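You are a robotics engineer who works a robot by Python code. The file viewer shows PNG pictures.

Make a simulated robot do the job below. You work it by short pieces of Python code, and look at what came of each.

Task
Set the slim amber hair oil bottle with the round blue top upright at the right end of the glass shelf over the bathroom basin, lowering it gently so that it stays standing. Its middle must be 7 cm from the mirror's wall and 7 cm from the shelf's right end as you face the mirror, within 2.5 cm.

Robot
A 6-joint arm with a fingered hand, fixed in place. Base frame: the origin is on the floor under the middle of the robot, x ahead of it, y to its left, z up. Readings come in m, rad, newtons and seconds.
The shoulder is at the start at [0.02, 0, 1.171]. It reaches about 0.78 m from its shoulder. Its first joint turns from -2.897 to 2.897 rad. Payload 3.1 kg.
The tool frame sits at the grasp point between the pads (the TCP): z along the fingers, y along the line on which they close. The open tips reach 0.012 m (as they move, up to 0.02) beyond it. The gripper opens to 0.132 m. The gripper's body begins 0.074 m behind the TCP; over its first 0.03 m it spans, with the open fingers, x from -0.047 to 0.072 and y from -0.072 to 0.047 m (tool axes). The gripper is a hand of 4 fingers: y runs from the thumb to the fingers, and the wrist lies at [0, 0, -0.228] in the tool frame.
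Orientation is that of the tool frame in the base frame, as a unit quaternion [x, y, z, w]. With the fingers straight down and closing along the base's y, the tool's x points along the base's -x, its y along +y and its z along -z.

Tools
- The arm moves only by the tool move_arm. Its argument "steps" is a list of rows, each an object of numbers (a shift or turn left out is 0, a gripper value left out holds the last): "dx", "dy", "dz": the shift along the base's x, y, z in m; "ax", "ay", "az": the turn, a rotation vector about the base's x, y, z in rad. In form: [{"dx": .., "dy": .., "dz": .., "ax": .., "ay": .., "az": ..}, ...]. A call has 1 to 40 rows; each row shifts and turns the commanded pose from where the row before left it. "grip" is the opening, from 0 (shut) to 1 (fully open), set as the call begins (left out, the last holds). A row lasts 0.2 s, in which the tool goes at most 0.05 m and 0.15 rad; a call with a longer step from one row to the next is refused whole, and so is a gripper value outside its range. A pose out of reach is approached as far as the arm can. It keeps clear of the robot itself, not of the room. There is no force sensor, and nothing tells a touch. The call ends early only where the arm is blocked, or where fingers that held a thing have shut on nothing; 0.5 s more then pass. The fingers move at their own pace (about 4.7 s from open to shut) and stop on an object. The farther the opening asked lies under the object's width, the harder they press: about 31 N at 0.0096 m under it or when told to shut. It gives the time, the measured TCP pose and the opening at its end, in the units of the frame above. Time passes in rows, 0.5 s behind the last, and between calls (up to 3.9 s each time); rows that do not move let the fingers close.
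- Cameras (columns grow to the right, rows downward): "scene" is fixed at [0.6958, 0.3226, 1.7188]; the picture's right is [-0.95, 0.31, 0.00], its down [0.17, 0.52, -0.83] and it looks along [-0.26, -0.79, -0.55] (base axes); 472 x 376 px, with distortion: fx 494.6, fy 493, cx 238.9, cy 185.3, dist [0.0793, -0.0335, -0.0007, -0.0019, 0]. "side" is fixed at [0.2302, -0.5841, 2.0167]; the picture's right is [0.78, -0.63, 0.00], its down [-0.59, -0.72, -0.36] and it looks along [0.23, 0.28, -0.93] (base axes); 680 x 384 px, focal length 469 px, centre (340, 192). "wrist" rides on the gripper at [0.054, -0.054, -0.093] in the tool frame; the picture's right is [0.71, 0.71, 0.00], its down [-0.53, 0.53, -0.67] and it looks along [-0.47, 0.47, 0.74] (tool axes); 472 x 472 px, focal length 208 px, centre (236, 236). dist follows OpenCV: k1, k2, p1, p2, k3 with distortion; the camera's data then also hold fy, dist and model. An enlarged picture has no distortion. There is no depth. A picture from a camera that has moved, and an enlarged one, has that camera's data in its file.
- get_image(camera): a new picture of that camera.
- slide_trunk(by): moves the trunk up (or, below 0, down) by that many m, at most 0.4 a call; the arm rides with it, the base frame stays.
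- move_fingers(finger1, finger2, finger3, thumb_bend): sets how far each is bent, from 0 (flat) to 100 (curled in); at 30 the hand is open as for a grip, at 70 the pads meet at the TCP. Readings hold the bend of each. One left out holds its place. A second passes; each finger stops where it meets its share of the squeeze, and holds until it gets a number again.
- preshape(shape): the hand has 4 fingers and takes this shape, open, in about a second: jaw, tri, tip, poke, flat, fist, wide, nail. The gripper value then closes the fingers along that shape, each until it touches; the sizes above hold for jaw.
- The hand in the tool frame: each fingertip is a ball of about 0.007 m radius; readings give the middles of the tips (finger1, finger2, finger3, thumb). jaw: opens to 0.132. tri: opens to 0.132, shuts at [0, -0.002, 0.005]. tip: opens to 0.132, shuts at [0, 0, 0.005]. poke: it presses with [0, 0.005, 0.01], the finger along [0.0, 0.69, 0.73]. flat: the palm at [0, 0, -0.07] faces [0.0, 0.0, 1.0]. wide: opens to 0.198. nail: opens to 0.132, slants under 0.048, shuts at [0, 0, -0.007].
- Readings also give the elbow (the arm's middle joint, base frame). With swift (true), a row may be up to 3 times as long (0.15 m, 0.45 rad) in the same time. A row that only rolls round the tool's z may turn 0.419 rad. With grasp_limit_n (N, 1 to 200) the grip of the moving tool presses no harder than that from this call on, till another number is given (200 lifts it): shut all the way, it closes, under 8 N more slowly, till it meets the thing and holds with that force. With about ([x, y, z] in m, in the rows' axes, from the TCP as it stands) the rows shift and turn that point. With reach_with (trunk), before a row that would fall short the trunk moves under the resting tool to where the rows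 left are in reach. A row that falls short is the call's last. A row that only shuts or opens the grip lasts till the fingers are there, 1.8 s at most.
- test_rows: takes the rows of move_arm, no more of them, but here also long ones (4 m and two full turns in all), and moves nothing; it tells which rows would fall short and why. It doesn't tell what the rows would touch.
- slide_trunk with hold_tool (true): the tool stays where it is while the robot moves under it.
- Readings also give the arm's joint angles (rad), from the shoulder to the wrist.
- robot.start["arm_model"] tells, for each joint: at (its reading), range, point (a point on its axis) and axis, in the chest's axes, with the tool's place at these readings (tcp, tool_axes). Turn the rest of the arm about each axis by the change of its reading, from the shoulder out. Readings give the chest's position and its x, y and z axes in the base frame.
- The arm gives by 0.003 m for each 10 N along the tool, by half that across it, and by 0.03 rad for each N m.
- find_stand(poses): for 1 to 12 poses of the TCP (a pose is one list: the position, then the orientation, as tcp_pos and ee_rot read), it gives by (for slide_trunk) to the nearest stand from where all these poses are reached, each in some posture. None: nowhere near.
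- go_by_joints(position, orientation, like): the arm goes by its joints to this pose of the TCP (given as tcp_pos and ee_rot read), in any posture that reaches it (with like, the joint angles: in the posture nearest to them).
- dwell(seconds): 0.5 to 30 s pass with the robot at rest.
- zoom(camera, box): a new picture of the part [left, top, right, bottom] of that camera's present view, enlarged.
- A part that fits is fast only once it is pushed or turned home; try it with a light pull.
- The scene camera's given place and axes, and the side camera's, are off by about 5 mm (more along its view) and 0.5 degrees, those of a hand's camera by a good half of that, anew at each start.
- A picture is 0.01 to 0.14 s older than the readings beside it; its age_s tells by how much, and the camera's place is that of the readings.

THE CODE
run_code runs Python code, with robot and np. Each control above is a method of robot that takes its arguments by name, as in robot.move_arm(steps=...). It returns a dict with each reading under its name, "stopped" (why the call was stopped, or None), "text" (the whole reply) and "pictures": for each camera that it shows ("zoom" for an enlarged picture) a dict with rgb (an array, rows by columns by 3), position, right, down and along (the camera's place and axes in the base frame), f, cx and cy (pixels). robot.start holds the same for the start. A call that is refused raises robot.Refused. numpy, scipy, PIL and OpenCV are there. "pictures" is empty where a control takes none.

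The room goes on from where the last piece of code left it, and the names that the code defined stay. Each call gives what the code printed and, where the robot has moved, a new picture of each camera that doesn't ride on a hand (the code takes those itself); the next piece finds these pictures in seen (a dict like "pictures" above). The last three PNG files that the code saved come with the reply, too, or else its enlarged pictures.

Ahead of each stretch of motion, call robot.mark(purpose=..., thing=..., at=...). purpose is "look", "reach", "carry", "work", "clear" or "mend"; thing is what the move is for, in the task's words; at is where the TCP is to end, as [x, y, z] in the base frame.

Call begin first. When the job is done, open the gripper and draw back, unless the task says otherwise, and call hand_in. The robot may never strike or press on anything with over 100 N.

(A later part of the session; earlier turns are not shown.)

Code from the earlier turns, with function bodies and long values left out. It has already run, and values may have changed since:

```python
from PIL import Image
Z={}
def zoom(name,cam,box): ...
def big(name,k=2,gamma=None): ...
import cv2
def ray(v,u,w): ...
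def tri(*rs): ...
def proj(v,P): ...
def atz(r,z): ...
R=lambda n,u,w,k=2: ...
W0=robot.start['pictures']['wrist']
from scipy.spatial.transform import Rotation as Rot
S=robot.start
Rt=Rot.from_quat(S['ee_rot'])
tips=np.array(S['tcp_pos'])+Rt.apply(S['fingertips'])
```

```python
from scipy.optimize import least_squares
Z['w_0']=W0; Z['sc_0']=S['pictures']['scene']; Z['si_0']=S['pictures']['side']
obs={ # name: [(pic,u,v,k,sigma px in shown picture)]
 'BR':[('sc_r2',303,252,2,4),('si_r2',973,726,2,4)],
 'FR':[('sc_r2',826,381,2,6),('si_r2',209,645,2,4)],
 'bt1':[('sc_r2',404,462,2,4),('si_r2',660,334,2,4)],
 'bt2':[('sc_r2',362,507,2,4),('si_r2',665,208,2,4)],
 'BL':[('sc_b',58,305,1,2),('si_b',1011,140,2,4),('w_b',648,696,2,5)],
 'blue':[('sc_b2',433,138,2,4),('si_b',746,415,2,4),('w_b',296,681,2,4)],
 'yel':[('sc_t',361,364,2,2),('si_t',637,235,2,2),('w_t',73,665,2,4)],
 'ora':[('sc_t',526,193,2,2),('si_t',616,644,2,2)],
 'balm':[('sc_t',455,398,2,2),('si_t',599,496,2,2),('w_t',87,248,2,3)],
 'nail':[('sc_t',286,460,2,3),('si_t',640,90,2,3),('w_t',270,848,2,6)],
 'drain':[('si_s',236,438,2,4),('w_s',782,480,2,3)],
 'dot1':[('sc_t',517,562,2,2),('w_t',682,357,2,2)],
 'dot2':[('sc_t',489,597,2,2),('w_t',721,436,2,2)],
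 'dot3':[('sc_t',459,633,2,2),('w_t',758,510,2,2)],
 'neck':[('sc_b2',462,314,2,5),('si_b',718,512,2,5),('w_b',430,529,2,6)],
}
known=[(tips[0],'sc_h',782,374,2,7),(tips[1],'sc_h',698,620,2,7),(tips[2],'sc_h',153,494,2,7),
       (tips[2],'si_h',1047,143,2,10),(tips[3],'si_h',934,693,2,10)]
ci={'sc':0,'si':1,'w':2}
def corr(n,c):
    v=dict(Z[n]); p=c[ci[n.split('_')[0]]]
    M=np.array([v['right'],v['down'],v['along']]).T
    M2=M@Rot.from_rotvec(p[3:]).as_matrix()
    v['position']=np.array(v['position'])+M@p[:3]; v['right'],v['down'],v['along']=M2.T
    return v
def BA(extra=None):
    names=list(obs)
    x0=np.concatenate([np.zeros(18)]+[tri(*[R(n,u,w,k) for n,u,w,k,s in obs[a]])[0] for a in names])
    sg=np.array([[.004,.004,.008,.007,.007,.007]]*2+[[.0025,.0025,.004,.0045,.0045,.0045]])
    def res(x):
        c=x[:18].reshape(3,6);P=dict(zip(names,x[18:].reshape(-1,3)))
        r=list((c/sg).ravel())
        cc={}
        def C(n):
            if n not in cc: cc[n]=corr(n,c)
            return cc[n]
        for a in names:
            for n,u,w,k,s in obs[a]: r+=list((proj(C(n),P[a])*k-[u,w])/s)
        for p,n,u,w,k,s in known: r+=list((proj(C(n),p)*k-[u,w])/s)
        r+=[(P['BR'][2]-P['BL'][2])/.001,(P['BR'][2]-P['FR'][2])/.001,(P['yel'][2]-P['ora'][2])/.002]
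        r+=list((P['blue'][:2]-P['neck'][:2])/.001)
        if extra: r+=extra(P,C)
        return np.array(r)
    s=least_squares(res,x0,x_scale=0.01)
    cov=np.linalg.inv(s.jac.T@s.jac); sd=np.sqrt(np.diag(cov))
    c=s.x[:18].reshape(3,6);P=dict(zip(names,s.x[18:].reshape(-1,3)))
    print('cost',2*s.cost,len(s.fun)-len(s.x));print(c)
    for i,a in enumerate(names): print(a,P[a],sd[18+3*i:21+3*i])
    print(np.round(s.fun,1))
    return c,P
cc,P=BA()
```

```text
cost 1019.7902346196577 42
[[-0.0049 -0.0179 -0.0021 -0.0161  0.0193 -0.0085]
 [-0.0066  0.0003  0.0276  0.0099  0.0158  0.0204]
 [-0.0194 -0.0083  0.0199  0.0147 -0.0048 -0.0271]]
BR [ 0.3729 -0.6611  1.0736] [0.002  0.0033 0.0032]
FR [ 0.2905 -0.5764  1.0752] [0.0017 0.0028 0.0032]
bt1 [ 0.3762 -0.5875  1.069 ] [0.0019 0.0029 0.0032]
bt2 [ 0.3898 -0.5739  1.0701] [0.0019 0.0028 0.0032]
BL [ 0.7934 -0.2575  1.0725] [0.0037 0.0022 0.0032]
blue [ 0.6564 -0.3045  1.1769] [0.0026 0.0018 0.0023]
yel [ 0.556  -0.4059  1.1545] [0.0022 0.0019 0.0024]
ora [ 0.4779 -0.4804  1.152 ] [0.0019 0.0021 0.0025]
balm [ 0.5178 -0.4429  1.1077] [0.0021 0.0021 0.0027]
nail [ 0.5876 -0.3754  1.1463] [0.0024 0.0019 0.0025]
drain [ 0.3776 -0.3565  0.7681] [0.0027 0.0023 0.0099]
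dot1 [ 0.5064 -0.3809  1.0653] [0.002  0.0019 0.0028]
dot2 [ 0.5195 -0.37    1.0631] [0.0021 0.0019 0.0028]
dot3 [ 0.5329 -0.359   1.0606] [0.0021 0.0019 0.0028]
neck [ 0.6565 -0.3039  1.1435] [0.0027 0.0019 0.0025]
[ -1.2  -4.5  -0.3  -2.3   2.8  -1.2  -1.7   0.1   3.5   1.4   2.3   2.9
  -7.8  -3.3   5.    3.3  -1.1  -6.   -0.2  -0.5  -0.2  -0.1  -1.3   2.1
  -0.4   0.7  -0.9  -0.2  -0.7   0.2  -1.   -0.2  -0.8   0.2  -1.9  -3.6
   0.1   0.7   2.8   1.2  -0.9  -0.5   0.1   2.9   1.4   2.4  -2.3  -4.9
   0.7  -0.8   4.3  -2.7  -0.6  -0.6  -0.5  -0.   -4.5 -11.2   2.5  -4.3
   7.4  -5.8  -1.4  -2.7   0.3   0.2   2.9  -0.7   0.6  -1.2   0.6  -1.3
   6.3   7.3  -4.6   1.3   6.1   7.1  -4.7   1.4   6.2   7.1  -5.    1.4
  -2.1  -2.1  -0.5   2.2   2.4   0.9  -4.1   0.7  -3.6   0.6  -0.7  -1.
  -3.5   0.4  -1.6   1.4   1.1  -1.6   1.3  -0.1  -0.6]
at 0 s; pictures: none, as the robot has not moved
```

```python
for d in ['dot1','dot2','dot3']: obs.pop(d)
cc,P=BA()
```

```text
cost 18.168563522817923 39
[[ 0.0032 -0.003   0.006   0.0074  0.0078  0.0013]
 [ 0.002  -0.0032  0.0079  0.0061  0.0052 -0.0006]
 [-0.0002  0.0016 -0.0053 -0.0008 -0.     -0.0017]]
BR [ 0.3764 -0.6684  1.0859] [0.0021 0.0033 0.0031]
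FR [ 0.292  -0.585   1.0863] [0.0018 0.0028 0.0031]
bt1 [ 0.3787 -0.5944  1.0797] [0.0019 0.0029 0.0032]
bt2 [ 0.3922 -0.5804  1.0807] [0.0019 0.0028 0.0031]
BL [ 0.7889 -0.2528  1.086 ] [0.0036 0.0022 0.0031]
blue [ 0.6554 -0.3007  1.1883] [0.0026 0.0018 0.0023]
yel [ 0.5565 -0.406   1.1611] [0.0022 0.0019 0.0024]
ora [ 0.4795 -0.4836  1.1609] [0.0019 0.0021 0.0024]
balm [ 0.5179 -0.4444  1.1094] [0.0021 0.0021 0.0027]
nail [ 0.5877 -0.3743  1.1542] [0.0024 0.0019 0.0025]
drain [ 0.3823 -0.3455  0.6812] [0.0031 0.0026 0.0124]
neck [ 0.6554 -0.3003  1.1546] [0.0026 0.0019 0.0025]
[ 0.8 -0.7  0.8  1.1  1.1  0.2  0.5 -0.8  1.   0.9  0.7 -0.1 -0.1  0.6
 -1.3 -0.2 -0.  -0.4 -0.3 -0.5 -0.3 -0.1  0.2  0.6  0.2  0.1  0.2  0.
  0.2 -0.   0.2  0.   0.2 -0.1 -0.3 -0.7  0.2 -0.1  0.8 -0.3  0.4  0.4
  0.2  0.1 -0.1  0.5 -0.1  0.  -0.1  0.3  0.   0.3  0.2  0.   0.2 -0.1
 -0.4 -0.2 -0.2 -0.3  0.1 -0.4  0.2  0.2  0.1 -0.  -0.2  0.1 -0.   0.
 -0.   0.  -0.2  0.1 -0.4  0.2 -0.5 -0.  -0.9  0.4 -0.3 -0.3  1.1 -0.8
 -0.7  0.1  0.4 -0.6 -0.1 -0.4  0.1  0.  -0.4]
at 0 s; pictures: none, as the robot has not moved
```

```python
from PIL import ImageDraw
O=P['BR'].copy(); U=P['BL']-P['BR']; U[2]=0; U/=np.linalg.norm(U); N=np.array([-U[1],U[0],0]); UP=np.array([0,0,1.])
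sf=lambda p: np.array([(p-O)@U,(p-O)@N,(p-O)[2]])
bf=lambda u,n,h: O+u*U+n*N+h*UP
RC=lambda n,u,w,k=2: ray(corr(n,cc),u/k,w/k)
def atn(r,n):
    p,d=r; return p+d*(n-(p-O)@N)/(d@N)
print(U,N)
for a in P: print(a,sf(P[a]))
print('rose sides',sf(atz(RC('si_r2',1040,110),1.078)),sf(atz(RC('si_r2',1022,515),1.078)))
x,e=tri(RC('sc_0',466,208),RC('si_r2',1143,647)); print('mirror lower right front',sf(x),e)
print('mirror back',sf(atz(RC('si_r2',1150,683),x[2])))
print('black rose',sf(atn(RC('sc_r',229,152,1),-0.007)))
for n in (0.06,0.07,0.08): print('cup ring',sf(atn(RC('sc_r',318,192,1),n)),sf(atn(RC('sc_r',298,40,1),n)))
def circ(d,v,c,r,k=2,col='red'):
    pts=[tuple(k*proj(v,c+r*np.array([np.cos(t),np.sin(t),0]))) for t in np.linspace(0,2*np.pi,50)]
    d.line(pts,fill=col,width=1)
B=(P['blue']+P['neck'])/2; B[2]=O[2]
prof=[(0,.012),(.064,.012),(.0685,.007),(.089,.007),(.096,.012),(.106,.012)]
for n in ['sc_b2','si_b','w_b']:
    im=Image.fromarray(Z[n]['rgb']); im=im.resize((im.width*2,im.height*2),Image.BICUBIC); d=ImageDraw.Draw(im)
    for h,r in prof: circ(d,corr(n,cc),B+h*UP,r,col='lime')
    im.save(n+'.png')
```

```text
[0.7044 0.7098 0.    ] [-0.7098  0.7044  0.    ]
BR [0. 0. 0.]
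FR [-0.0002  0.1186  0.0004]
bt1 [ 0.0541  0.0504 -0.0062]
bt2 [ 0.0736  0.0508 -0.0052]
BL [0.5855 0.     0.0001]
blue [0.4575 0.0609 0.1023]
yel [0.3131 0.057  0.0751]
ora [0.2038 0.057  0.075 ]
balm [0.2587 0.0573 0.0235]
nail [0.3576 0.0572 0.0683]
drain [ 0.2334  0.2233 -0.4047]
neck [0.4578 0.0612 0.0687]
rose sides [ 0.0956 -0.0094 -0.0079] [ 0.0326 -0.0083 -0.0079]
mirror lower right front [0.0044 0.0102 0.1813] [0.0005, 0.0005]
mirror back [0.     0.0096 0.1813]
black rose [-0.0852 -0.007  -0.0127]
cup ring [-0.1031  0.06   -0.04  ] [-0.054   0.06    0.1103]
cup ring [-0.0782  0.07   -0.0236] [-0.0303  0.07    0.123 ]
cup ring [-0.0533  0.08   -0.0073] [-0.0066  0.08    0.1357]
at 0 s; pictures: sc_b2.png, si_b.png, w_b.png
```

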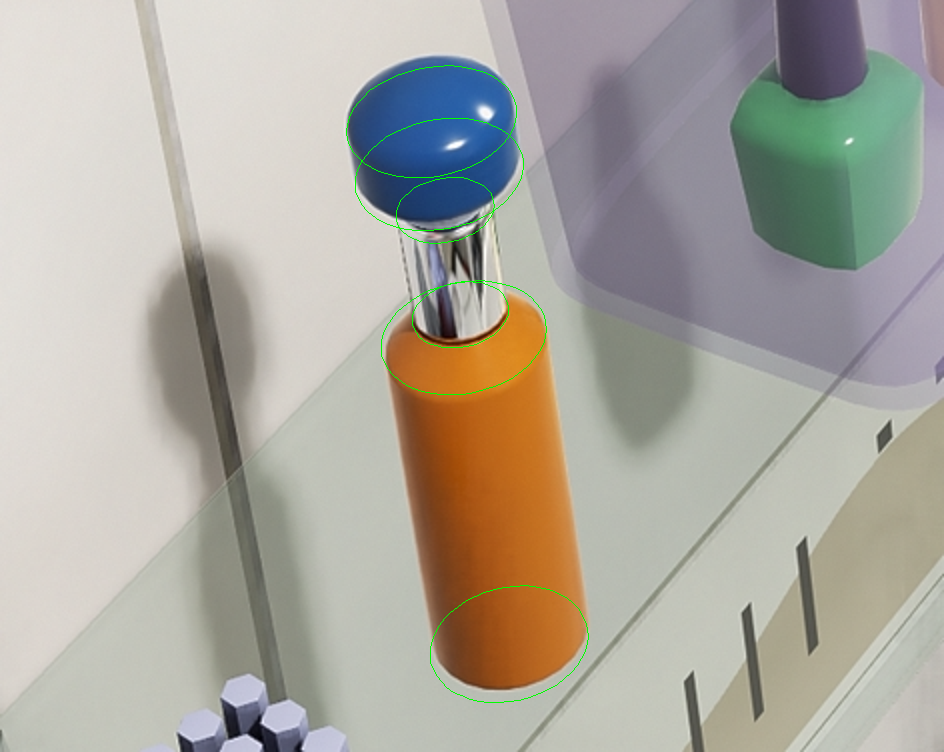

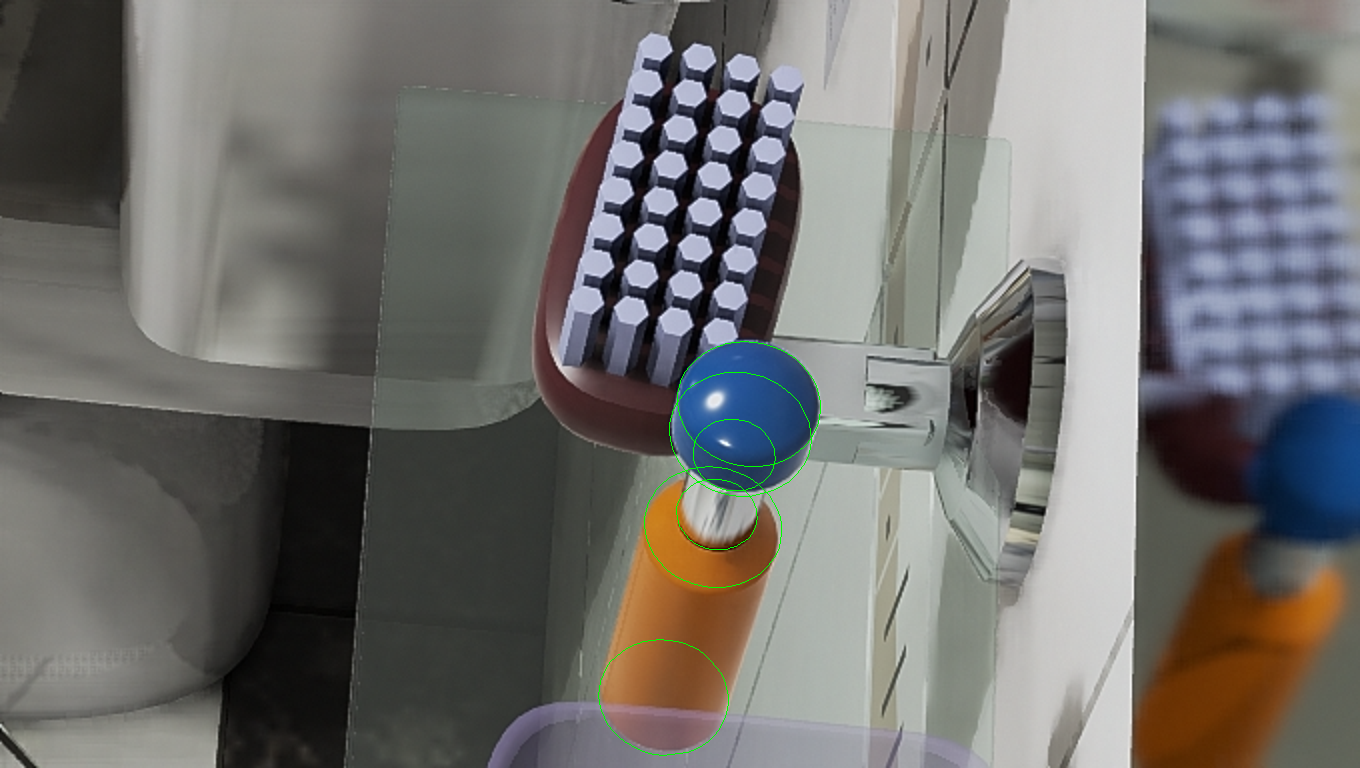

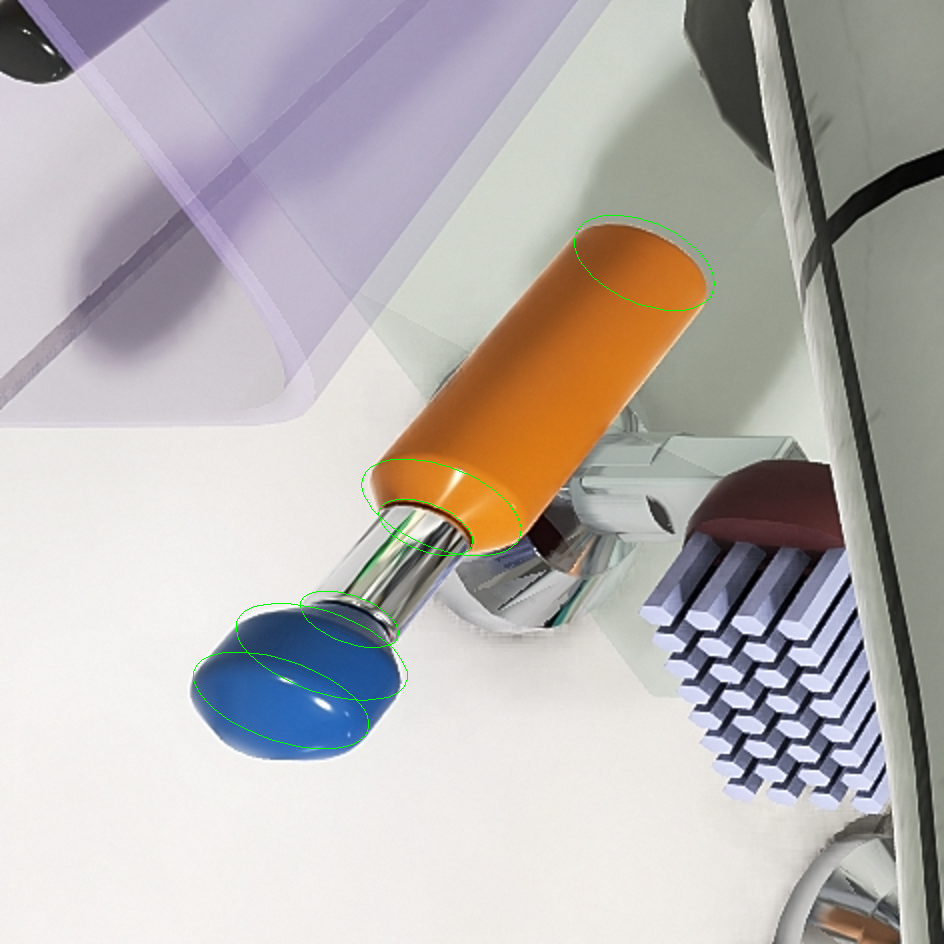

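```python
for h in (0.07,0.08,0.09,0.10):
    print(h,'side left rim',sf(atz(RC('si_b',700,712),O[2]+h)),'scene left rim',sf(atz(RC('sc_t',200,466),O[2]+h)),'front rim',sf(atz(RC('si_t',438,496),O[2]+h)),'right rim',sf(atz(RC('si_s',1100,452),O[2]+h)))
x,e=tri(RC('sc_b',243,218,1),RC('si_b',587,300)); print('brush near-front bristle',sf(x),e)
print('brush base',sf(atz(RC('si_b',640,452),O[2]+0.01)))
am=S['arm_model']; q0=np.array(am['at']); AX=np.array(am['axis']); PT=np.array(am['point'])
T0=np.array(am['tool_axes']).T; rng=np.array(am['range'])
def fk(q,chest):
    Rm=np.eye(3); t=np.zeros(3); pts=[]
    for i in range(7):
        pts.append(Rm@PT[i]+t+chest)
        if i==2: continue
        Ri=Rot.from_rotvec(AX[i]*(q[i]-q0[i])).as_matrix()
        t=t+Rm@(PT[i]-Ri@PT[i]); Rm=Rm@Ri
    return Rm@np.array(am['tcp'])+t+chest, Rot.from_matrix(Rm@T0), np.array(pts)
idx=[0,1,3,4,5,6]
def ik(p,r,q,chest):
    def f(x):
        qq=np.zeros(7);qq[idx]=x;a,b,_=fk(qq,chest)
        return np.r_[a-p,0.2*(b*r.inv()).as_rotvec(),1e-4*(x-q[idx])]
    s=least_squares(f,q[idx]);qq=np.zeros(7);qq[idx]=s.x;return qq,np.linalg.norm(s.fun[:6])
def ori(yaw=0,tilt=0,roll=0):
    # roll 0: hand camera on top; tool z toward the wall
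    z=-N; up=UP; side=np.cross(z,up)   # cam dir (1,-1)/s2 = up ; (1,1)/s2 = z x up
    x=(up+side)/2**.5; y=(side-up)/2**.5
    r=Rot.from_matrix(np.array([x,y,z]).T)
    return Rot.from_rotvec(UP*np.radians(yaw))*Rot.from_rotvec(U*np.radians(tilt))*r*Rot.from_rotvec([0,0,np.radians(roll)])
print(ori(0,20,0).apply([0,0,1]),ori(0,0,90).apply([1,-1,0]))
ch=np.array(S['chest position']); p0=np.array(S['tcp_pos'])
print('start in shelf frame',sf(p0),'shoulder',sf(np.array([.02,0,1.171])))
from scipy.spatial.transform import Slerp
for dzc in (0,-0.15,-0.25):
  for roll in (0,90):
    print('trunk',dzc,'roll',roll)
    q=q0.copy(); p1=bf(.4577,.061+.10,.07); r1=ori(0,0,roll); sl=Slerp([0,1],Rot.concatenate([Rt,r1]))
    for t in np.linspace(0,1,21):
        q,e=ik(p0+(p1-p0)*t,sl(t),q,ch+[0,0,dzc*t])
        if round(t*20)%4==0: print(round(t,2),np.round(q,2),round(e,4))
    for nm,pp in (('grasp',bf(.4577,.061,.062)),('out',bf(.4577,.15,.09)),('m1',bf(.35,.15,.09)),('mid',bf(.25,.15,.09)),('m2',bf(.15,.15,.09)),('pre',bf(.07,.15,.09)),('place',bf(.07,.061,.062))):
        q,e=ik(pp,r1,q,ch+[0,0,dzc]); print(nm,np.round(q,2),round(e,4))
```

```text
0.07 side left rim [0.4181 0.0623 0.07  ] scene left rim [0.3733 0.036  0.07  ] front rim [0.2392 0.1031 0.07  ] right rim [0.1488 0.0616 0.07  ]
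0.08 side left rim [0.4127 0.0635 0.08  ] scene left rim [0.3831 0.0438 0.08  ] front rim [0.2359 0.1038 0.08  ] right rim [0.1466 0.0628 0.08  ]
0.09 side left rim [0.4074 0.0646 0.09  ] scene left rim [0.3928 0.0515 0.09  ] front rim [0.2327 0.1045 0.09  ] right rim [0.1444 0.0639 0.09  ]
0.1 side left rim [0.4021 0.0658 0.1   ] scene left rim [0.4026 0.0592 0.1   ] front rim [0.2295 0.1052 0.1   ] right rim [0.1423 0.0651 0.1   ]
brush near-front bristle [0.5148 0.0838 0.0421] [0.0003, 0.0003]
brush base [0.5033 0.069  0.01  ]
[ 0.667 -0.662 -0.342] [-0.9962 -1.0038  0.    ]
start in shelf frame [0.2308 0.402  0.257 ] shoulder [0.2234 0.7238 0.0851]
trunk 0 roll 0
0.0 [ 0.76  0.2   0.    0.97 -0.    1.98 -2.33] 0.0
0.2 [ 0.47  0.12  0.    1.28 -0.28  1.55 -2.31] 0.0
0.4 [ 0.25  0.13  0.    1.54 -0.63  1.18 -2.17] 0.0
0.6 [ 0.14  0.25  0.    1.73 -1.15  0.92 -1.87] 0.0
0.8 [ 0.11  0.46  0.    1.81 -1.82  0.88 -1.45] 0.0
1.0 [ 0.17  0.76  0.    1.71 -2.41  1.04 -1.22] 0.0
grasp [ 0.29  1.05  0.    1.15 -2.4   0.78 -1.37] 0.0
out [ 0.18  0.74  0.    1.66 -2.39  0.97 -1.27] 0.0
m1 [ 0.43  0.61  0.    1.92 -2.72  1.   -1.03] 0.0
mid [ 0.7   0.56  0.    2.02 -3.05  1.01 -0.84] 0.0
m2 [ 0.99  0.57  0.    1.99 -3.39  1.   -0.65] 0.0
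pre [ 1.2   0.63  0.    1.87 -3.65  0.99 -0.49] 0.0
place [ 1.12  0.93  0.    1.39 -3.62  0.81 -0.44] 0.0
trunk 0 roll 90
0.0 [ 0.76  0.2   0.    0.97 -0.    1.98 -2.33] 0.0
0.2 [ 0.6   0.04  0.    1.37 -0.06  1.43 -2.18] 0.0
0.4 [ 0.45 -0.02  0.    1.69 -0.25  0.89 -1.92] 0.0
0.6 [ 0.31  0.08  0.    1.9  -0.97  0.46 -1.14] 0.0
0.8 [ 0.21  0.36  0.    1.93 -2.09  0.63  0.03] 0.0
1.0 [ 0.17  0.76  0.    1.71 -2.41  1.04  0.36] 0.0
grasp [ 0.29  1.05  0.    1.15 -2.4   0.78  0.2 ] 0.0
out [ 0.19  0.74  0.    1.66 -2.4   0.97  0.31] 0.0
m1 [ 0.43  0.61  0.    1.92 -2.72  1.    0.55] 0.0
mid [ 0.7   0.56  0.    2.02 -3.05  1.01  0.74] 0.0
m2 [ 0.99  0.57  0.    1.99 -3.39  1.    0.92] 0.0
pre [ 1.2   0.63  0.    1.87 -3.65  0.99  1.08] 0.0
place [ 1.12  0.93  0.    1.39 -3.62  0.81  1.13] 0.0
trunk -0.15 roll 0
0.0 [ 0.76  0.2   0.    0.97 -0.    1.98 -2.33] 0.0
0.2 [ 0.47  0.17  0.    1.1  -0.28  1.68 -2.34] 0.0
0.4 [ 0.25  0.16  0.    1.27 -0.59  1.37 -2.31] 0.0
0.6 [ 0.14  0.21  0.    1.45 -0.97  1.08 -2.2 ] 0.0
0.8 [ 0.11  0.3   0.    1.58 -1.48  0.85 -1.96] 0.0
1.0 [ 0.17  0.47  0.    1.59 -2.15  0.76 -1.62] 0.0
grasp [ 0.29  0.82  0.    1.   -2.01  0.55 -1.86] 0.0
out [ 0.18  0.48  0.    1.49 -2.09  0.7  -1.71] 0.0
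m1 [ 0.43  0.3   0.    1.76 -2.48  0.59 -1.36] 0.0
mid [ 0.7   0.23  0.    1.86 -2.98  0.52 -0.92] 0.0
m2 [ 0.99  0.25  0.    1.83 -3.55  0.55 -0.43] 0.0
pre [ 1.2   0.33  0.    1.71 -3.91  0.62 -0.12] 0.0
place [ 1.12  0.67  0.    1.28 -3.91  0.5  -0.08] 0.0
trunk -0.15 roll 90
0.0 [ 0.76  0.2   0.    0.97 -0.    1.98 -2.33] 0.0
0.2 [ 0.6   0.08  0.    1.2  -0.06  1.56 -2.18] 0.0
0.4 [ 0.45  0.01  0.    1.43 -0.22  1.11 -1.98] 0.0
0.6 [ 0.31  0.04  0.    1.62 -0.61  0.7  -1.57] 0.0
0.8 [ 0.21  0.19  0.    1.69 -1.47  0.54 -0.71] 0.0
1.0 [ 0.17  0.47  0.    1.59 -2.15  0.76 -0.05] 0.0
grasp [ 0.29  0.82  0.    1.01 -2.01  0.55 -0.28] 0.0
out [ 0.19  0.47  0.    1.49 -2.09  0.7  -0.14] 0.0
m1 [ 0.43  0.3   0.    1.76 -2.48  0.59  0.21] 0.0
mid [ 0.7   0.23  0.    1.86 -2.98  0.52  0.65] 0.0
m2 [ 0.99  0.25  0.    1.83 -3.55  0.55  1.14] 0.0
pre [ 1.2   0.33  0.    1.71 -3.91  0.62  1.45] 0.0
place [ 1.12  0.67  0.    1.27 -3.91  0.5   1.49] 0.0
trunk -0.25 roll 0
0.0 [ 0.76  0.2   0.    0.97 -0.    1.98 -2.33] 0.0
0.2 [ 0.47  0.21  0.    0.95 -0.29  1.78 -2.37] 0.0
0.4 [ 0.25  0.23  0.    1.03 -0.58  1.52 -2.41] 0.0
0.6 [ 0.14  0.24  0.    1.17 -0.88  1.22 -2.41] 0.0
0.8 [ 0.11  0.29  0.    1.3  -1.24  0.91 -2.33] 0.0
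1.0 [ 0.17  0.39  0.    1.32 -1.77  0.63 -2.11] 0.0
grasp [ 0.29  0.88  0.    0.53 -1.28  0.52 -2.69] 0.0
out [ 0.18  0.43  0.    1.19 -1.64  0.6  -2.27] 0.0
m1 [ 0.43  0.23  0.    1.48 -1.93  0.38 -1.97] 0.0
mid [ 0.7   0.15  0.    1.59 -2.69  0.18 -1.23] 0.0
m2 [ 0.99  0.18  0.    1.55 -4.07  0.26  0.13] 0.0
pre [ 1.2   0.27  0.    1.43 -4.44  0.43  0.48] 0.0
place [ 1.12  0.63  0.    0.97 -4.63  0.34  0.7 ] 0.0
trunk -0.25 roll 90
0.0 [ 0.76  0.2   0.    0.97 -0.    1.98 -2.33] 0.0
0.2 [ 0.6   0.12  0.    1.06 -0.06  1.65 -2.19] 0.0
0.4 [ 0.45  0.07  0.    1.21 -0.21  1.27 -2.02] 0.0
0.6 [ 0.31  0.07  0.    1.35 -0.49  0.89 -1.74] 0.0
0.8 [ 0.21  0.18  0.    1.41 -1.05  0.63 -1.21] 0.0
1.0 [ 0.17  0.39  0.    1.32 -1.77  0.63 -0.54] 0.0
grasp [ 0.29  0.88  0.    0.53 -1.28  0.52 -1.12] 0.0
out [ 0.19  0.43  0.    1.19 -1.64  0.6  -0.7 ] 0.0
m1 [ 0.43  0.23  0.    1.48 -1.93  0.38 -0.4 ] 0.0
mid [ 0.7   0.15  0.    1.59 -2.7   0.18  0.35] 0.0
m2 [ 0.99  0.18  0.    1.55 -4.07  0.26  1.7 ] 0.0
pre [ 1.2   0.27  0.    1.43 -4.44  0.43  2.05] 0.0
place [ 1.12  0.63  0.    0.97 -4.63  0.34  2.27] 0.0
at 0 s; pictures: none, as the robot has not moved
```

```python
Bs=sf(B); print(Bs)
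for yaw in (0,4,7):
    r1=ori(yaw,0,90); zt=r1.apply([0,0,1]); G=bf(Bs[0],Bs[1],.063)
    q=np.array([.17,.76,0,1.71,.73,-1.04,-2.78])
    for back in (.15,.07,0):
        q,e=ik(G-zt*back,r1,q,ch); print(yaw,back,np.round(q,3),round(e,4))
    q,e=ik(G+[0,0,.015],r1,q,ch); print(yaw,'lift',np.round(q,3))
yaw=5; r1=ori(yaw,0,90); zt=r1.apply([0,0,1])
PRE=G-zt*.15+[0,0,.01]
q1,e=ik(PRE,r1,q,ch); print(q1,PRE,r1.as_quat())
for t in np.linspace(0,1,11):
    p,r,pts=fk(q0+(q1-q0)*t,ch)
    tp=[sf(p+r.apply(a)) for a in ([.079,0,.012],[-.079,0,.012],[0,.079,.012],[0,-.079,.012])]
    d=(PRE-p0)/np.linalg.norm(PRE-p0)
    print(round(t,1),sf(p),'min n',round(min(a[1] for a in tp),3),'wrist',sf(pts[5]),'dev',round(np.linalg.norm(np.cross(p-p0,d)),3))
print(robot.find_stand(poses=[list(PRE)+list(r1.as_quat()),list(G)+list(r1.as_quat()),list(bf(.07,.061,.063))+list(ori(0,0,90).as_quat()),list(bf(.25,.15,.08))+list(ori(0,0,90).as_quat())])['text'])
```

```text
[0.4577 0.0611 0.    ]
0 0.15 [ 0.092  0.684  0.     1.912  0.768 -1.159 -2.726] 0.0
0 0.07 [ 0.21   0.846  0.     1.565  0.713 -0.975 -2.809] 0.0
0 0 [ 0.287  1.046  0.     1.147  0.747 -0.775 -2.941] 0.0
0 lift [ 0.287  1.014  0.     1.151  0.767 -0.754 -2.97 ]
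4 0.15 [ 0.151  0.65   0.     1.986  0.622 -1.148 -2.643] 0.0
4 0.07 [ 0.252  0.818  0.     1.624  0.574 -0.956 -2.714] 0.0
4 0 [ 0.316  1.019  0.     1.203  0.604 -0.747 -2.825] 0.0
4 lift [ 0.316  0.987  0.     1.206  0.622 -0.723 -2.85 ]
7 0.15 [ 0.201  0.629  0.     2.032  0.508 -1.143 -2.584] 0.0
7 0.07 [ 0.286  0.801  0.     1.66   0.467 -0.945 -2.644] 0.0
7 0 [ 0.339  1.004  0.     1.236  0.492 -0.73  -2.737] 0.0
7 lift [ 0.339  0.971  0.     1.239  0.508 -0.705 -2.758]
[ 0.1674  0.6131  0.      2.0047  0.5918 -1.1234 -2.6396] [ 0.5401 -0.2045  1.1589] [ 0.0322 -0.7064  0.4767 -0.5222]
0.0 [0.2301 0.4023 0.2569] min n 0.346 wrist [0.2299 0.4024 0.4847] dev 0.001
0.1 [0.2678 0.3391 0.2211] min n 0.277 wrist [0.2512 0.3752 0.4454] dev 0.023
0.2 [0.3115 0.2857 0.1896] min n 0.22 wrist [0.2749 0.3549 0.4036] dev 0.037
0.3 [0.3558 0.2428 0.1626] min n 0.175 wrist [0.3001 0.3419 0.36  ] dev 0.045
0.4 [0.3961 0.21   0.1395] min n 0.144 wrist [0.3254 0.3364 0.3154] dev 0.049
0.5 [0.4286 0.1867 0.1198] min n 0.124 wrist [0.3498 0.3381 0.2706] dev 0.05
0.6 [0.4512 0.1727 0.1029] min n 0.115 wrist [0.3722 0.3469 0.2266] dev 0.048
0.7 [0.4628 0.1678 0.0888] min n 0.118 wrist [0.3916 0.362  0.1841] dev 0.041
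0.8 [0.4641 0.1723 0.0782] min n 0.131 wrist [0.4072 0.3828 0.1439] dev 0.03
0.9 [0.4571 0.1865 0.0724] min n 0.157 wrist [0.4183 0.4083 0.1066] dev 0.016
1.0 [0.4446 0.2105 0.073 ] min n 0.194 wrist [0.4247 0.4374 0.073 ] dev 0.0
by: 0.0
at 0 s; pictures: scene, side
```

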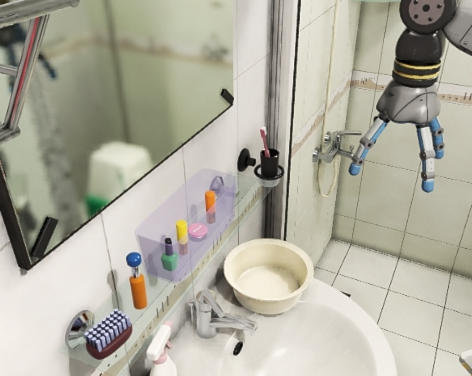

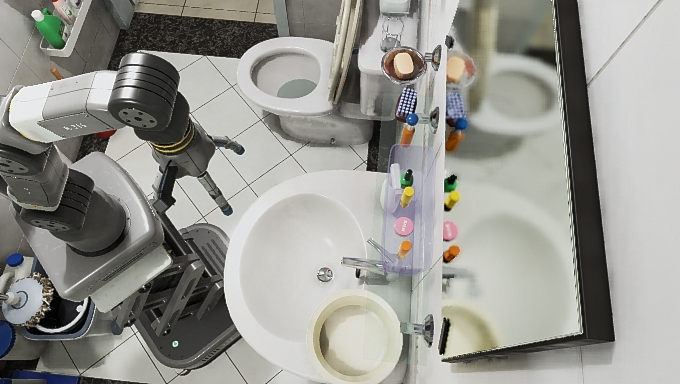

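```python
for (u,n,h,tilt) in [(.40,.28,.10,25),(.41,.27,.10,20),(.42,.26,.10,25)]:
    rA=ori(5,tilt,90); pA=bf(u,n,h)
    qA,e=ik(pA,rA,q1,ch); print((u,n,h,tilt),qA,e)
    for t in np.linspace(0,1,6):
        p,r,pts=fk(q0+(qA-q0)*t,ch)
        tp=[sf(p+r.apply(a)) for a in ([.079,0,.012],[-.079,0,.012],[0,.079,.012],[0,-.079,.012])]
        print('  ',round(t,1),sf(p),'min n',round(min(a[1] for a in tp),3))
    q=qA; sl=Slerp([0,1],Rot.concatenate([rA,r1])); pB=G-zt*.075
    for t in np.linspace(0,1,6):
        q,e=ik(pA+(pB-pA)*t,sl(t),q,ch); print('     ',np.round(q,2))
```

```text
(0.4, 0.28, 0.1, 25) [ 0.1921  0.1116  0.      2.201   1.0951 -0.5132 -3.1653] 2.0678378728552343e-07
   0.0 [0.2301 0.4023 0.2569] min n 0.346
   0.2 [0.3261 0.3325 0.2148] min n 0.261
   0.4 [0.4156 0.2913 0.1914] min n 0.217
   0.6 [0.4648 0.2676 0.1717] min n 0.198
   0.8 [0.4588 0.26   0.14  ] min n 0.203
   1.0 [0.4  0.28 0.1 ] min n 0.241
      [ 0.19  0.11  0.    2.2   1.1  -0.51 -3.17]
      [ 0.2   0.24  0.    2.14  0.88 -0.61 -2.96]
      [ 0.22  0.38  0.    2.06  0.74 -0.72 -2.83]
      [ 0.23  0.51  0.    1.95  0.65 -0.81 -2.75]
      [ 0.24  0.65  0.    1.82  0.59 -0.9  -2.71]
      [ 0.26  0.8   0.    1.66  0.54 -0.96 -2.69]
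(0.41, 0.27, 0.1, 20) [ 0.1703  0.1774  0.      2.1978  0.933  -0.6255 -2.9916] 1.2185902035789593e-07
   0.0 [0.2301 0.4023 0.2569] min n 0.346
   0.2 [0.3215 0.3251 0.2096] min n 0.255
   0.4 [0.4093 0.2787 0.1796] min n 0.206
   0.6 [0.4604 0.2542 0.1557] min n 0.187
   0.8 [0.4597 0.249  0.1273] min n 0.194
   1.0 [0.41 0.27 0.1 ] min n 0.235
      [ 0.17  0.18  0.    2.2   0.93 -0.63 -2.99]
      [ 0.19  0.3   0.    2.13  0.8  -0.71 -2.87]
      [ 0.21  0.42  0.    2.04  0.7  -0.79 -2.78]
      [ 0.23  0.55  0.    1.93  0.63 -0.86 -2.73]
      [ 0.24  0.67  0.    1.81  0.58 -0.92 -2.7 ]
      [ 0.26  0.8   0.    1.66  0.54 -0.96 -2.69]
(0.42, 0.26, 0.1, 25) [ 0.1746  0.199   0.      2.0843  1.164  -0.5125 -3.231 ] 2.3191682302877603e-07
   0.0 [0.2301 0.4023 0.2569] min n 0.346
   0.2 [0.3312 0.3281 0.2159] min n 0.256
   0.4 [0.426  0.2831 0.1954] min n 0.208
   0.6 [0.4792 0.2549 0.1779] min n 0.185
   0.8 [0.4763 0.2427 0.1451] min n 0.185
   1.0 [0.42 0.26 0.1 ] min n 0.221
      [ 0.17  0.2   0.    2.08  1.16 -0.51 -3.23]
      [ 0.19  0.31  0.    2.04  0.94 -0.6  -3.01]
      [ 0.21  0.42  0.    1.98  0.78 -0.7  -2.87]
      [ 0.22  0.54  0.    1.9   0.67 -0.8  -2.78]
      [ 0.24  0.67  0.    1.79  0.6  -0.89 -2.72]
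      [ 0.26  0.8   0.    1.66  0.54 -0.96 -2.69]
at 0 s; pictures: none, as the robot has not moved
```

```python
rA=ori(12,20,90); pA=bf(.41,.27,.10)
qA,e=ik(pA,rA,q1,ch); print(qA,e)
mn=1
for t in np.linspace(0,1,21):
    p,r,pts=fk(q0+(qA-q0)*t,ch)
    mn=min(mn,min(sf(p+r.apply(a))[1] for a in ([.079,0,.012],[-.079,0,.012],[0,.079,.012],[0,-.079,.012])))
print(mn); assert mn>.16 and abs(qA[6])<2.9
robot.mark(purpose='reach',thing='amber hair oil bottle',at=[float(a) for a in G])
r=robot.go_by_joints(position=[float(a) for a in pA],orientation=[float(a) for a in rA.as_quat()],like=[float(a) for a in qA])
print(r['text']); last=r
w=robot.get_image(camera='wrist')['pictures']['wrist']; Z['w_1']=w; big('w_1')
print(proj(corr('w_1',cc),B+[0,0,.056]))
```

```text
[ 0.2532  0.1449  0.      2.2422  0.6172 -0.5347 -2.7924] 7.347536067116864e-08
0.18819722694292376
t: 4.1
tcp_pos: [0.4738, -0.1886, 1.186]
ee_rot: [-0.087, 0.815, -0.359, 0.447]
width: 0.1318
shape: jaw
bend: [30.0, 30.0, 30.0, 30.0]
fingertips: [[0.072, 0.0007, 0.0058], [-0.0003, 0.0725, 0.0058], [-0.0721, 0.0004, 0.0051], [-0.001, -0.0729, 0.0046]]
joint angles: [0.26, 0.141, 0.0, 2.243, 0.604, -0.525, -2.784]
elbow: [0.0877, -0.019, 1.4361]
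trunk travel left (down, up): [-0.296, 0.09]
chest position: [0.001, -0.0001, 1.17]
chest axes: [[1.0, 0.0, -0.0008], [0.0, 1.0, -0.0005], [0.0008, 0.0005, 1.0]]
[211.4189 128.242 ]
at 4 s; pictures: scene, side, w_1.png
```

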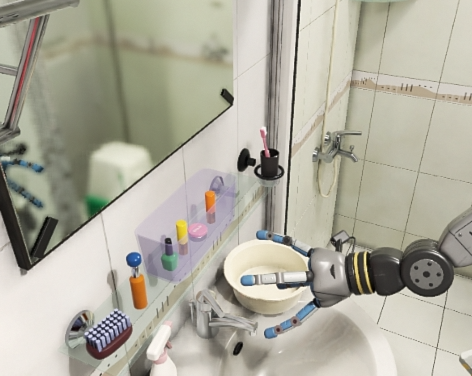

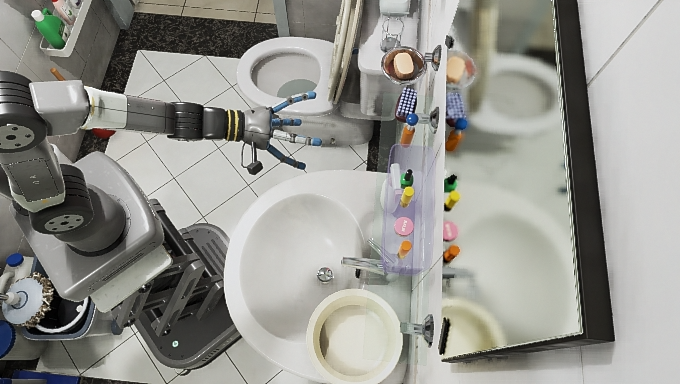

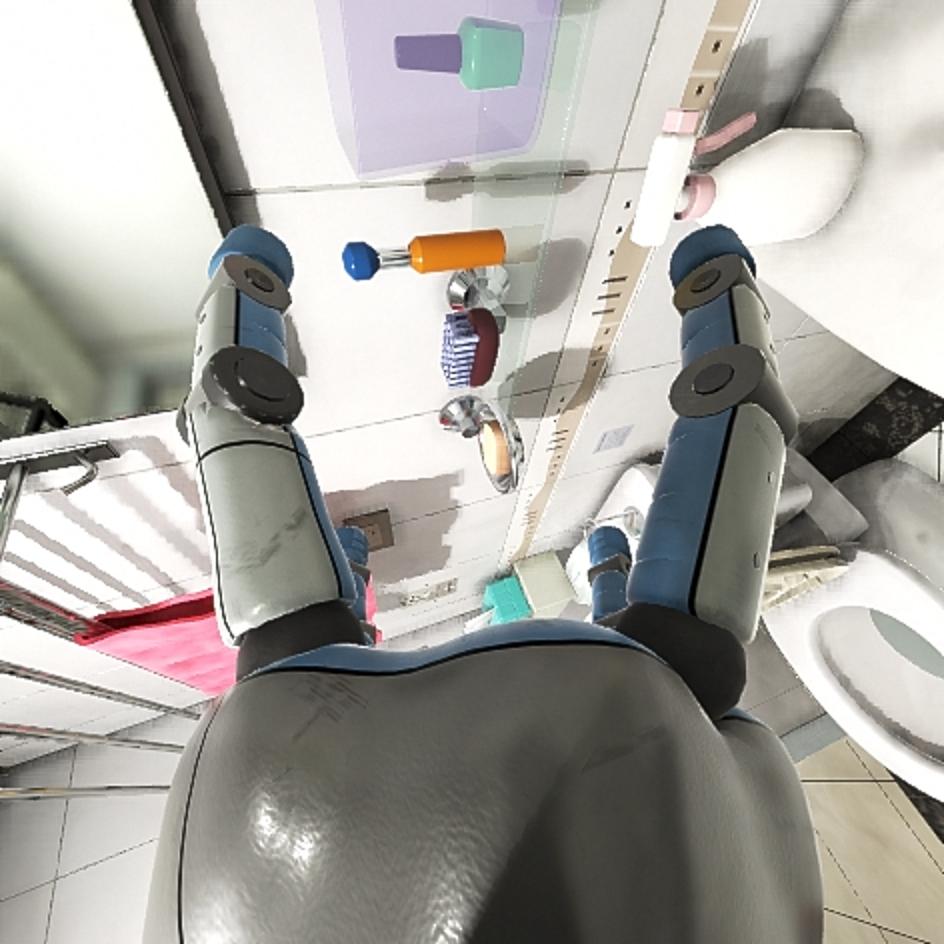

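```python
def overlay(n,Bp=None,tp=None,k=2):
    im=Image.fromarray(Z[n]['rgb']); im=im.resize((im.width*k,im.height*k),Image.BICUBIC); d=ImageDraw.Draw(im); v=corr(n,cc)
    if Bp is not None:
        for h,r in prof: circ(d,v,Bp+h*UP,r,k,col='lime')
    if tp is not None:
        for t in tp:
            a=proj(v,t)*k; rr=k*v['f']*.007/np.linalg.norm(t-v['position']); d.ellipse([a[0]-rr,a[1]-rr,a[0]+rr,a[1]+rr],outline='red'); print(n,a)
    im.save(n+'.png')
def tipsof(r): return np.array(r['tcp_pos'])+Rot.from_quat(r['ee_rot']).apply(r['fingertips'])
tips1=tipsof(last); print(last['ee_rot'])
zoom('w_1b','wrist',[162,80,262,180]); overlay('w_1b',B)
zoom('sc_1h','scene',[215,225,365,345]); overlay('sc_1h',tp=tips1)
zoom('si_1h','side',[220,85,380,175]); overlay('si_1h',tp=tips1)
```

```text
[-0.087, 0.815, -0.359, 0.447]
w_1b (472, 472, 3) {'position': array([ 0.3597, -0.2056,  1.216 ]), 'right': array([-0.2907,  0.188 , -0.9382]), 'down': array([-0.1278,  0.9641,  0.2328]), 'along': array([ 0.9482,  0.1875, -0.2563]), 'f': 982.8, 'cx': 349.3, 'cy': 736.3, 'age_s': 0.031}
sc_1h (376, 472, 3) {'position': array([0.6958, 0.3226, 1.7188]), 'right': array([-0.9495,  0.3139,  0.    ]), 'down': array([ 0.1731,  0.5237, -0.8341]), 'along': array([-0.2618, -0.792 , -0.5516]), 'f': 1559.4, 'cx': 75.5, 'cy': -125.2, 'age_s': 0.088}
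sc_1h [400.562  376.3523]
sc_1h [323.3968 674.5577]
sc_1h [185.9345 349.0342]
sc_1h [282.0926  61.6615]
si_1h (384, 680, 3) {'position': array([ 0.2302, -0.5841,  2.0167]), 'right': array([ 0.7778, -0.6286,  0.    ]), 'down': array([-0.5858, -0.7249, -0.3623]), 'along': array([ 0.2278,  0.2818, -0.932 ]), 'f': 1993.9, 'cx': 510.0, 'cy': 455.5, 'age_s': 0.042}
si_1h [718.2409 689.7028]
si_1h [685.1815 320.7051]
si_1h [804.3112  96.1571]
si_1h [846.3084 489.3729]
at 4 s; pictures: w_1b.png, sc_1h.png, si_1h.png
```

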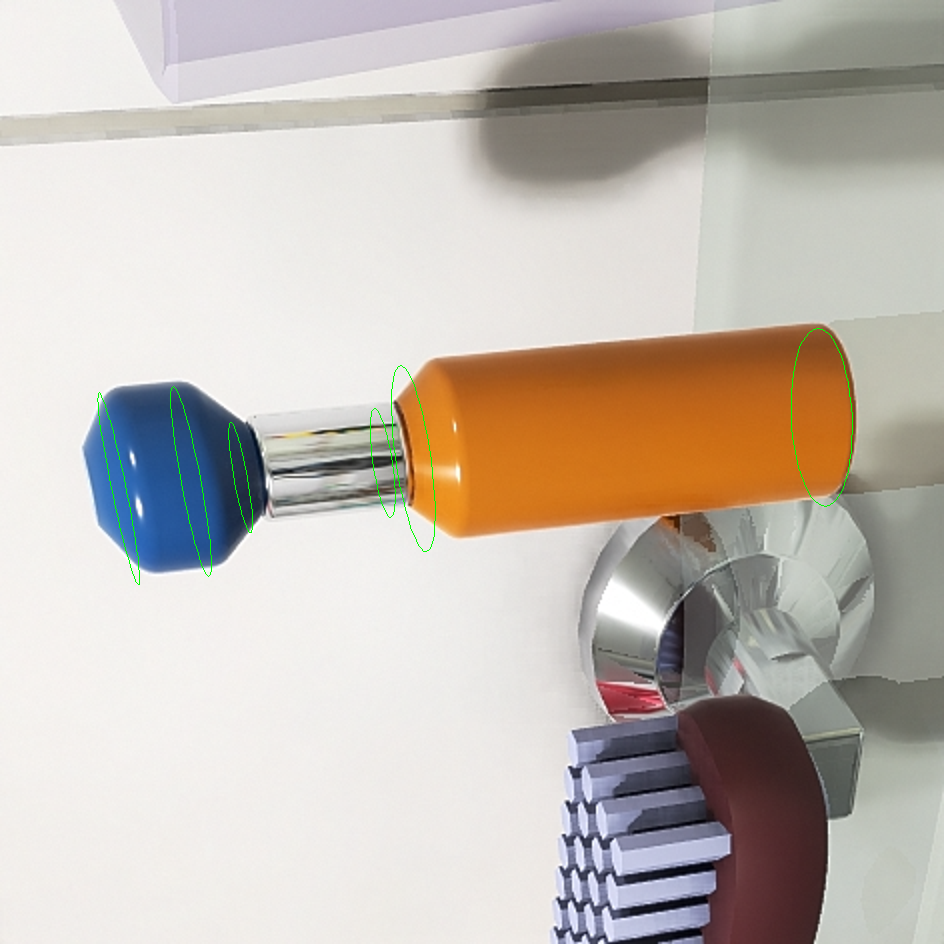

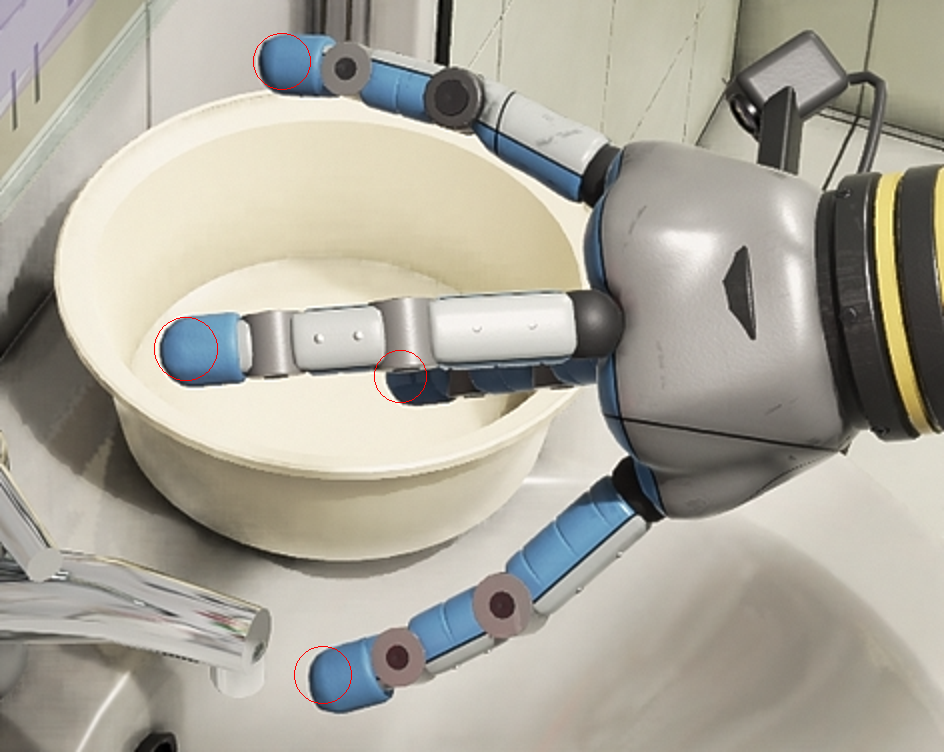

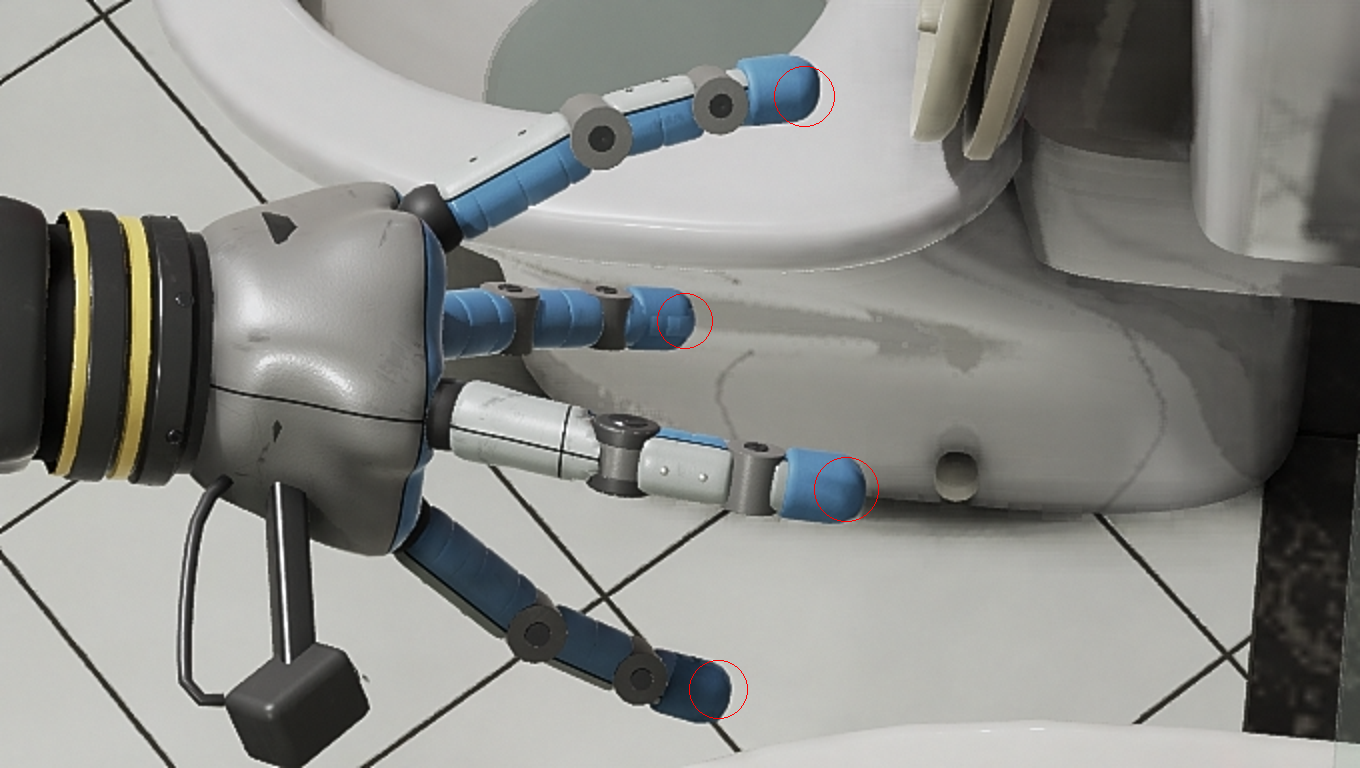

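```python
known+=[(tips1[0],'sc_1h',412,379,2,8),(tips1[1],'sc_1h',337,680,2,6),(tips1[2],'sc_1h',191,350,2,5),(tips1[3],'sc_1h',288,64,2,5),
        (tips1[0],'si_1h',703,690,2,6),(tips1[1],'si_1h',668,319,2,6),(tips1[2],'si_1h',791,89,2,6),(tips1[3],'si_1h',835,488,2,6)]
obs['blue'].append(('w_1b',160,476,2,8)); obs['neck'].append(('w_1b',403,453,2,6))
cc,P=BA()
def frame():
    global O,U,N,B
    O=P['BR'].copy(); U=P['BL']-P['BR']; U[2]=0; U/=np.linalg.norm(U); N=np.array([-U[1],U[0],0])
    B=(P['blue']+P['neck'])/2; B[2]=O[2]; print('B',B,sf(B),'neck h',sf(P['neck'])[2])
frame()
def rows_of(ps,rs):
    out=[]
    for i in range(1,len(ps)):
        d=ps[i]-ps[i-1]; a=(rs[i]*rs[i-1].inv()).as_rotvec()
        out.append(dict(zip(['dx','dy','dz','ax','ay','az'],map(float,np.r_[d,a]))))
    return out
ease=lambda t: t*t*(3-2*t)
def line(pa,ra,pb,rb,n):
    sl=Slerp([0,1],Rot.concatenate([ra,rb])); ts=np.clip(ease(np.linspace(0,1,n+1)),0,1)
    return rows_of([pa+(pb-pa)*t for t in ts],[sl(t) for t in ts])
r1=ori(5,0,90); zt=r1.apply([0,0,1]); G=B+[0,0,.061]
pB=G-zt*.075
rows=line(pA,rA,pB,r1,14)
print(robot.test_rows(steps=rows+line(pB,r1,G,r1,6))['text'])
```

```text
cost 27.785583365184056 59
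[[ 0.0025 -0.0037  0.0035  0.0077  0.0071  0.0054]
 [ 0.0003 -0.0034  0.0061  0.0048  0.0099  0.0014]
 [-0.0024  0.001  -0.0053 -0.0005 -0.0022 -0.0017]]
BR [ 0.3768 -0.6715  1.0855] [0.0015 0.002  0.0017]
FR [ 0.2924 -0.5875  1.0858] [0.0014 0.0017 0.0019]
bt1 [ 0.3794 -0.5973  1.0793] [0.0013 0.0017 0.0019]
bt2 [ 0.3929 -0.5832  1.0804] [0.0013 0.0017 0.0019]
BL [ 0.7919 -0.2561  1.0853] [0.0015 0.0012 0.0016]
blue [ 0.6574 -0.3036  1.1881] [0.001  0.0009 0.001 ]
yel [ 0.5579 -0.4088  1.161 ] [0.001  0.001  0.0012]
ora [ 0.4805 -0.4863  1.1609] [0.001  0.0012 0.0013]
balm [ 0.5193 -0.4473  1.1092] [0.0011 0.0011 0.0014]
nail [ 0.5893 -0.3771  1.1541] [0.0011 0.0011 0.0014]
drain [ 0.3847 -0.3489  0.6785] [0.0025 0.0018 0.0101]
neck [ 0.6574 -0.3033  1.1539] [0.001  0.001  0.0011]
[ 0.6 -0.9  0.4  1.1  1.   0.8  0.1 -0.9  0.8  0.7  1.4  0.2 -1.   0.4
 -1.3 -0.1 -0.5 -0.4 -0.2 -0.3 -0.1 -0.   0.3  0.5  0.2  0.1  0.3  0.
  0.2 -0.1  0.3  0.1  0.2 -0.1 -0.2 -0.7  0.2 -0.2  0.6 -0.3  0.3  0.4
  0.1  0.3 -0.2  0.7  0.2 -0.1 -0.2 -0.  -0.2  0.3  0.   0.3  0.2  0.
  0.1 -0.  -0.5 -0.3 -0.2 -0.4  0.2 -0.5  0.1  0.2  0.   0.  -0.2  0.2
  0.  -0.   0.  -0.  -0.3  0.4 -0.5  0.5 -0.4 -0.2 -0.6  0.1 -0.8  0.3
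 -0.1 -0.3  1.5 -0.5 -1.6 -0.1 -0.4 -0.9 -0.6 -0.2 -0.9 -0.8  0.5  0.2
  0.   0.   0.6 -0.6  0.8 -0.2  0.1  0.8 -0.  -0.2  0.1 -0.3  0.1 -0.1
 -0.3]
B [ 0.6574 -0.3035  1.0855] [0.4587 0.0616 0.    ] neck h 0.06848067045183504
every row is in reach
fingertips at the last pose, as now bent (base frame): [[0.628, -0.346, 1.095], [0.694, -0.268, 1.095], [0.694, -0.268, 1.197], [0.628, -0.346, 1.198]]
at 4 s; pictures: scene, side
```

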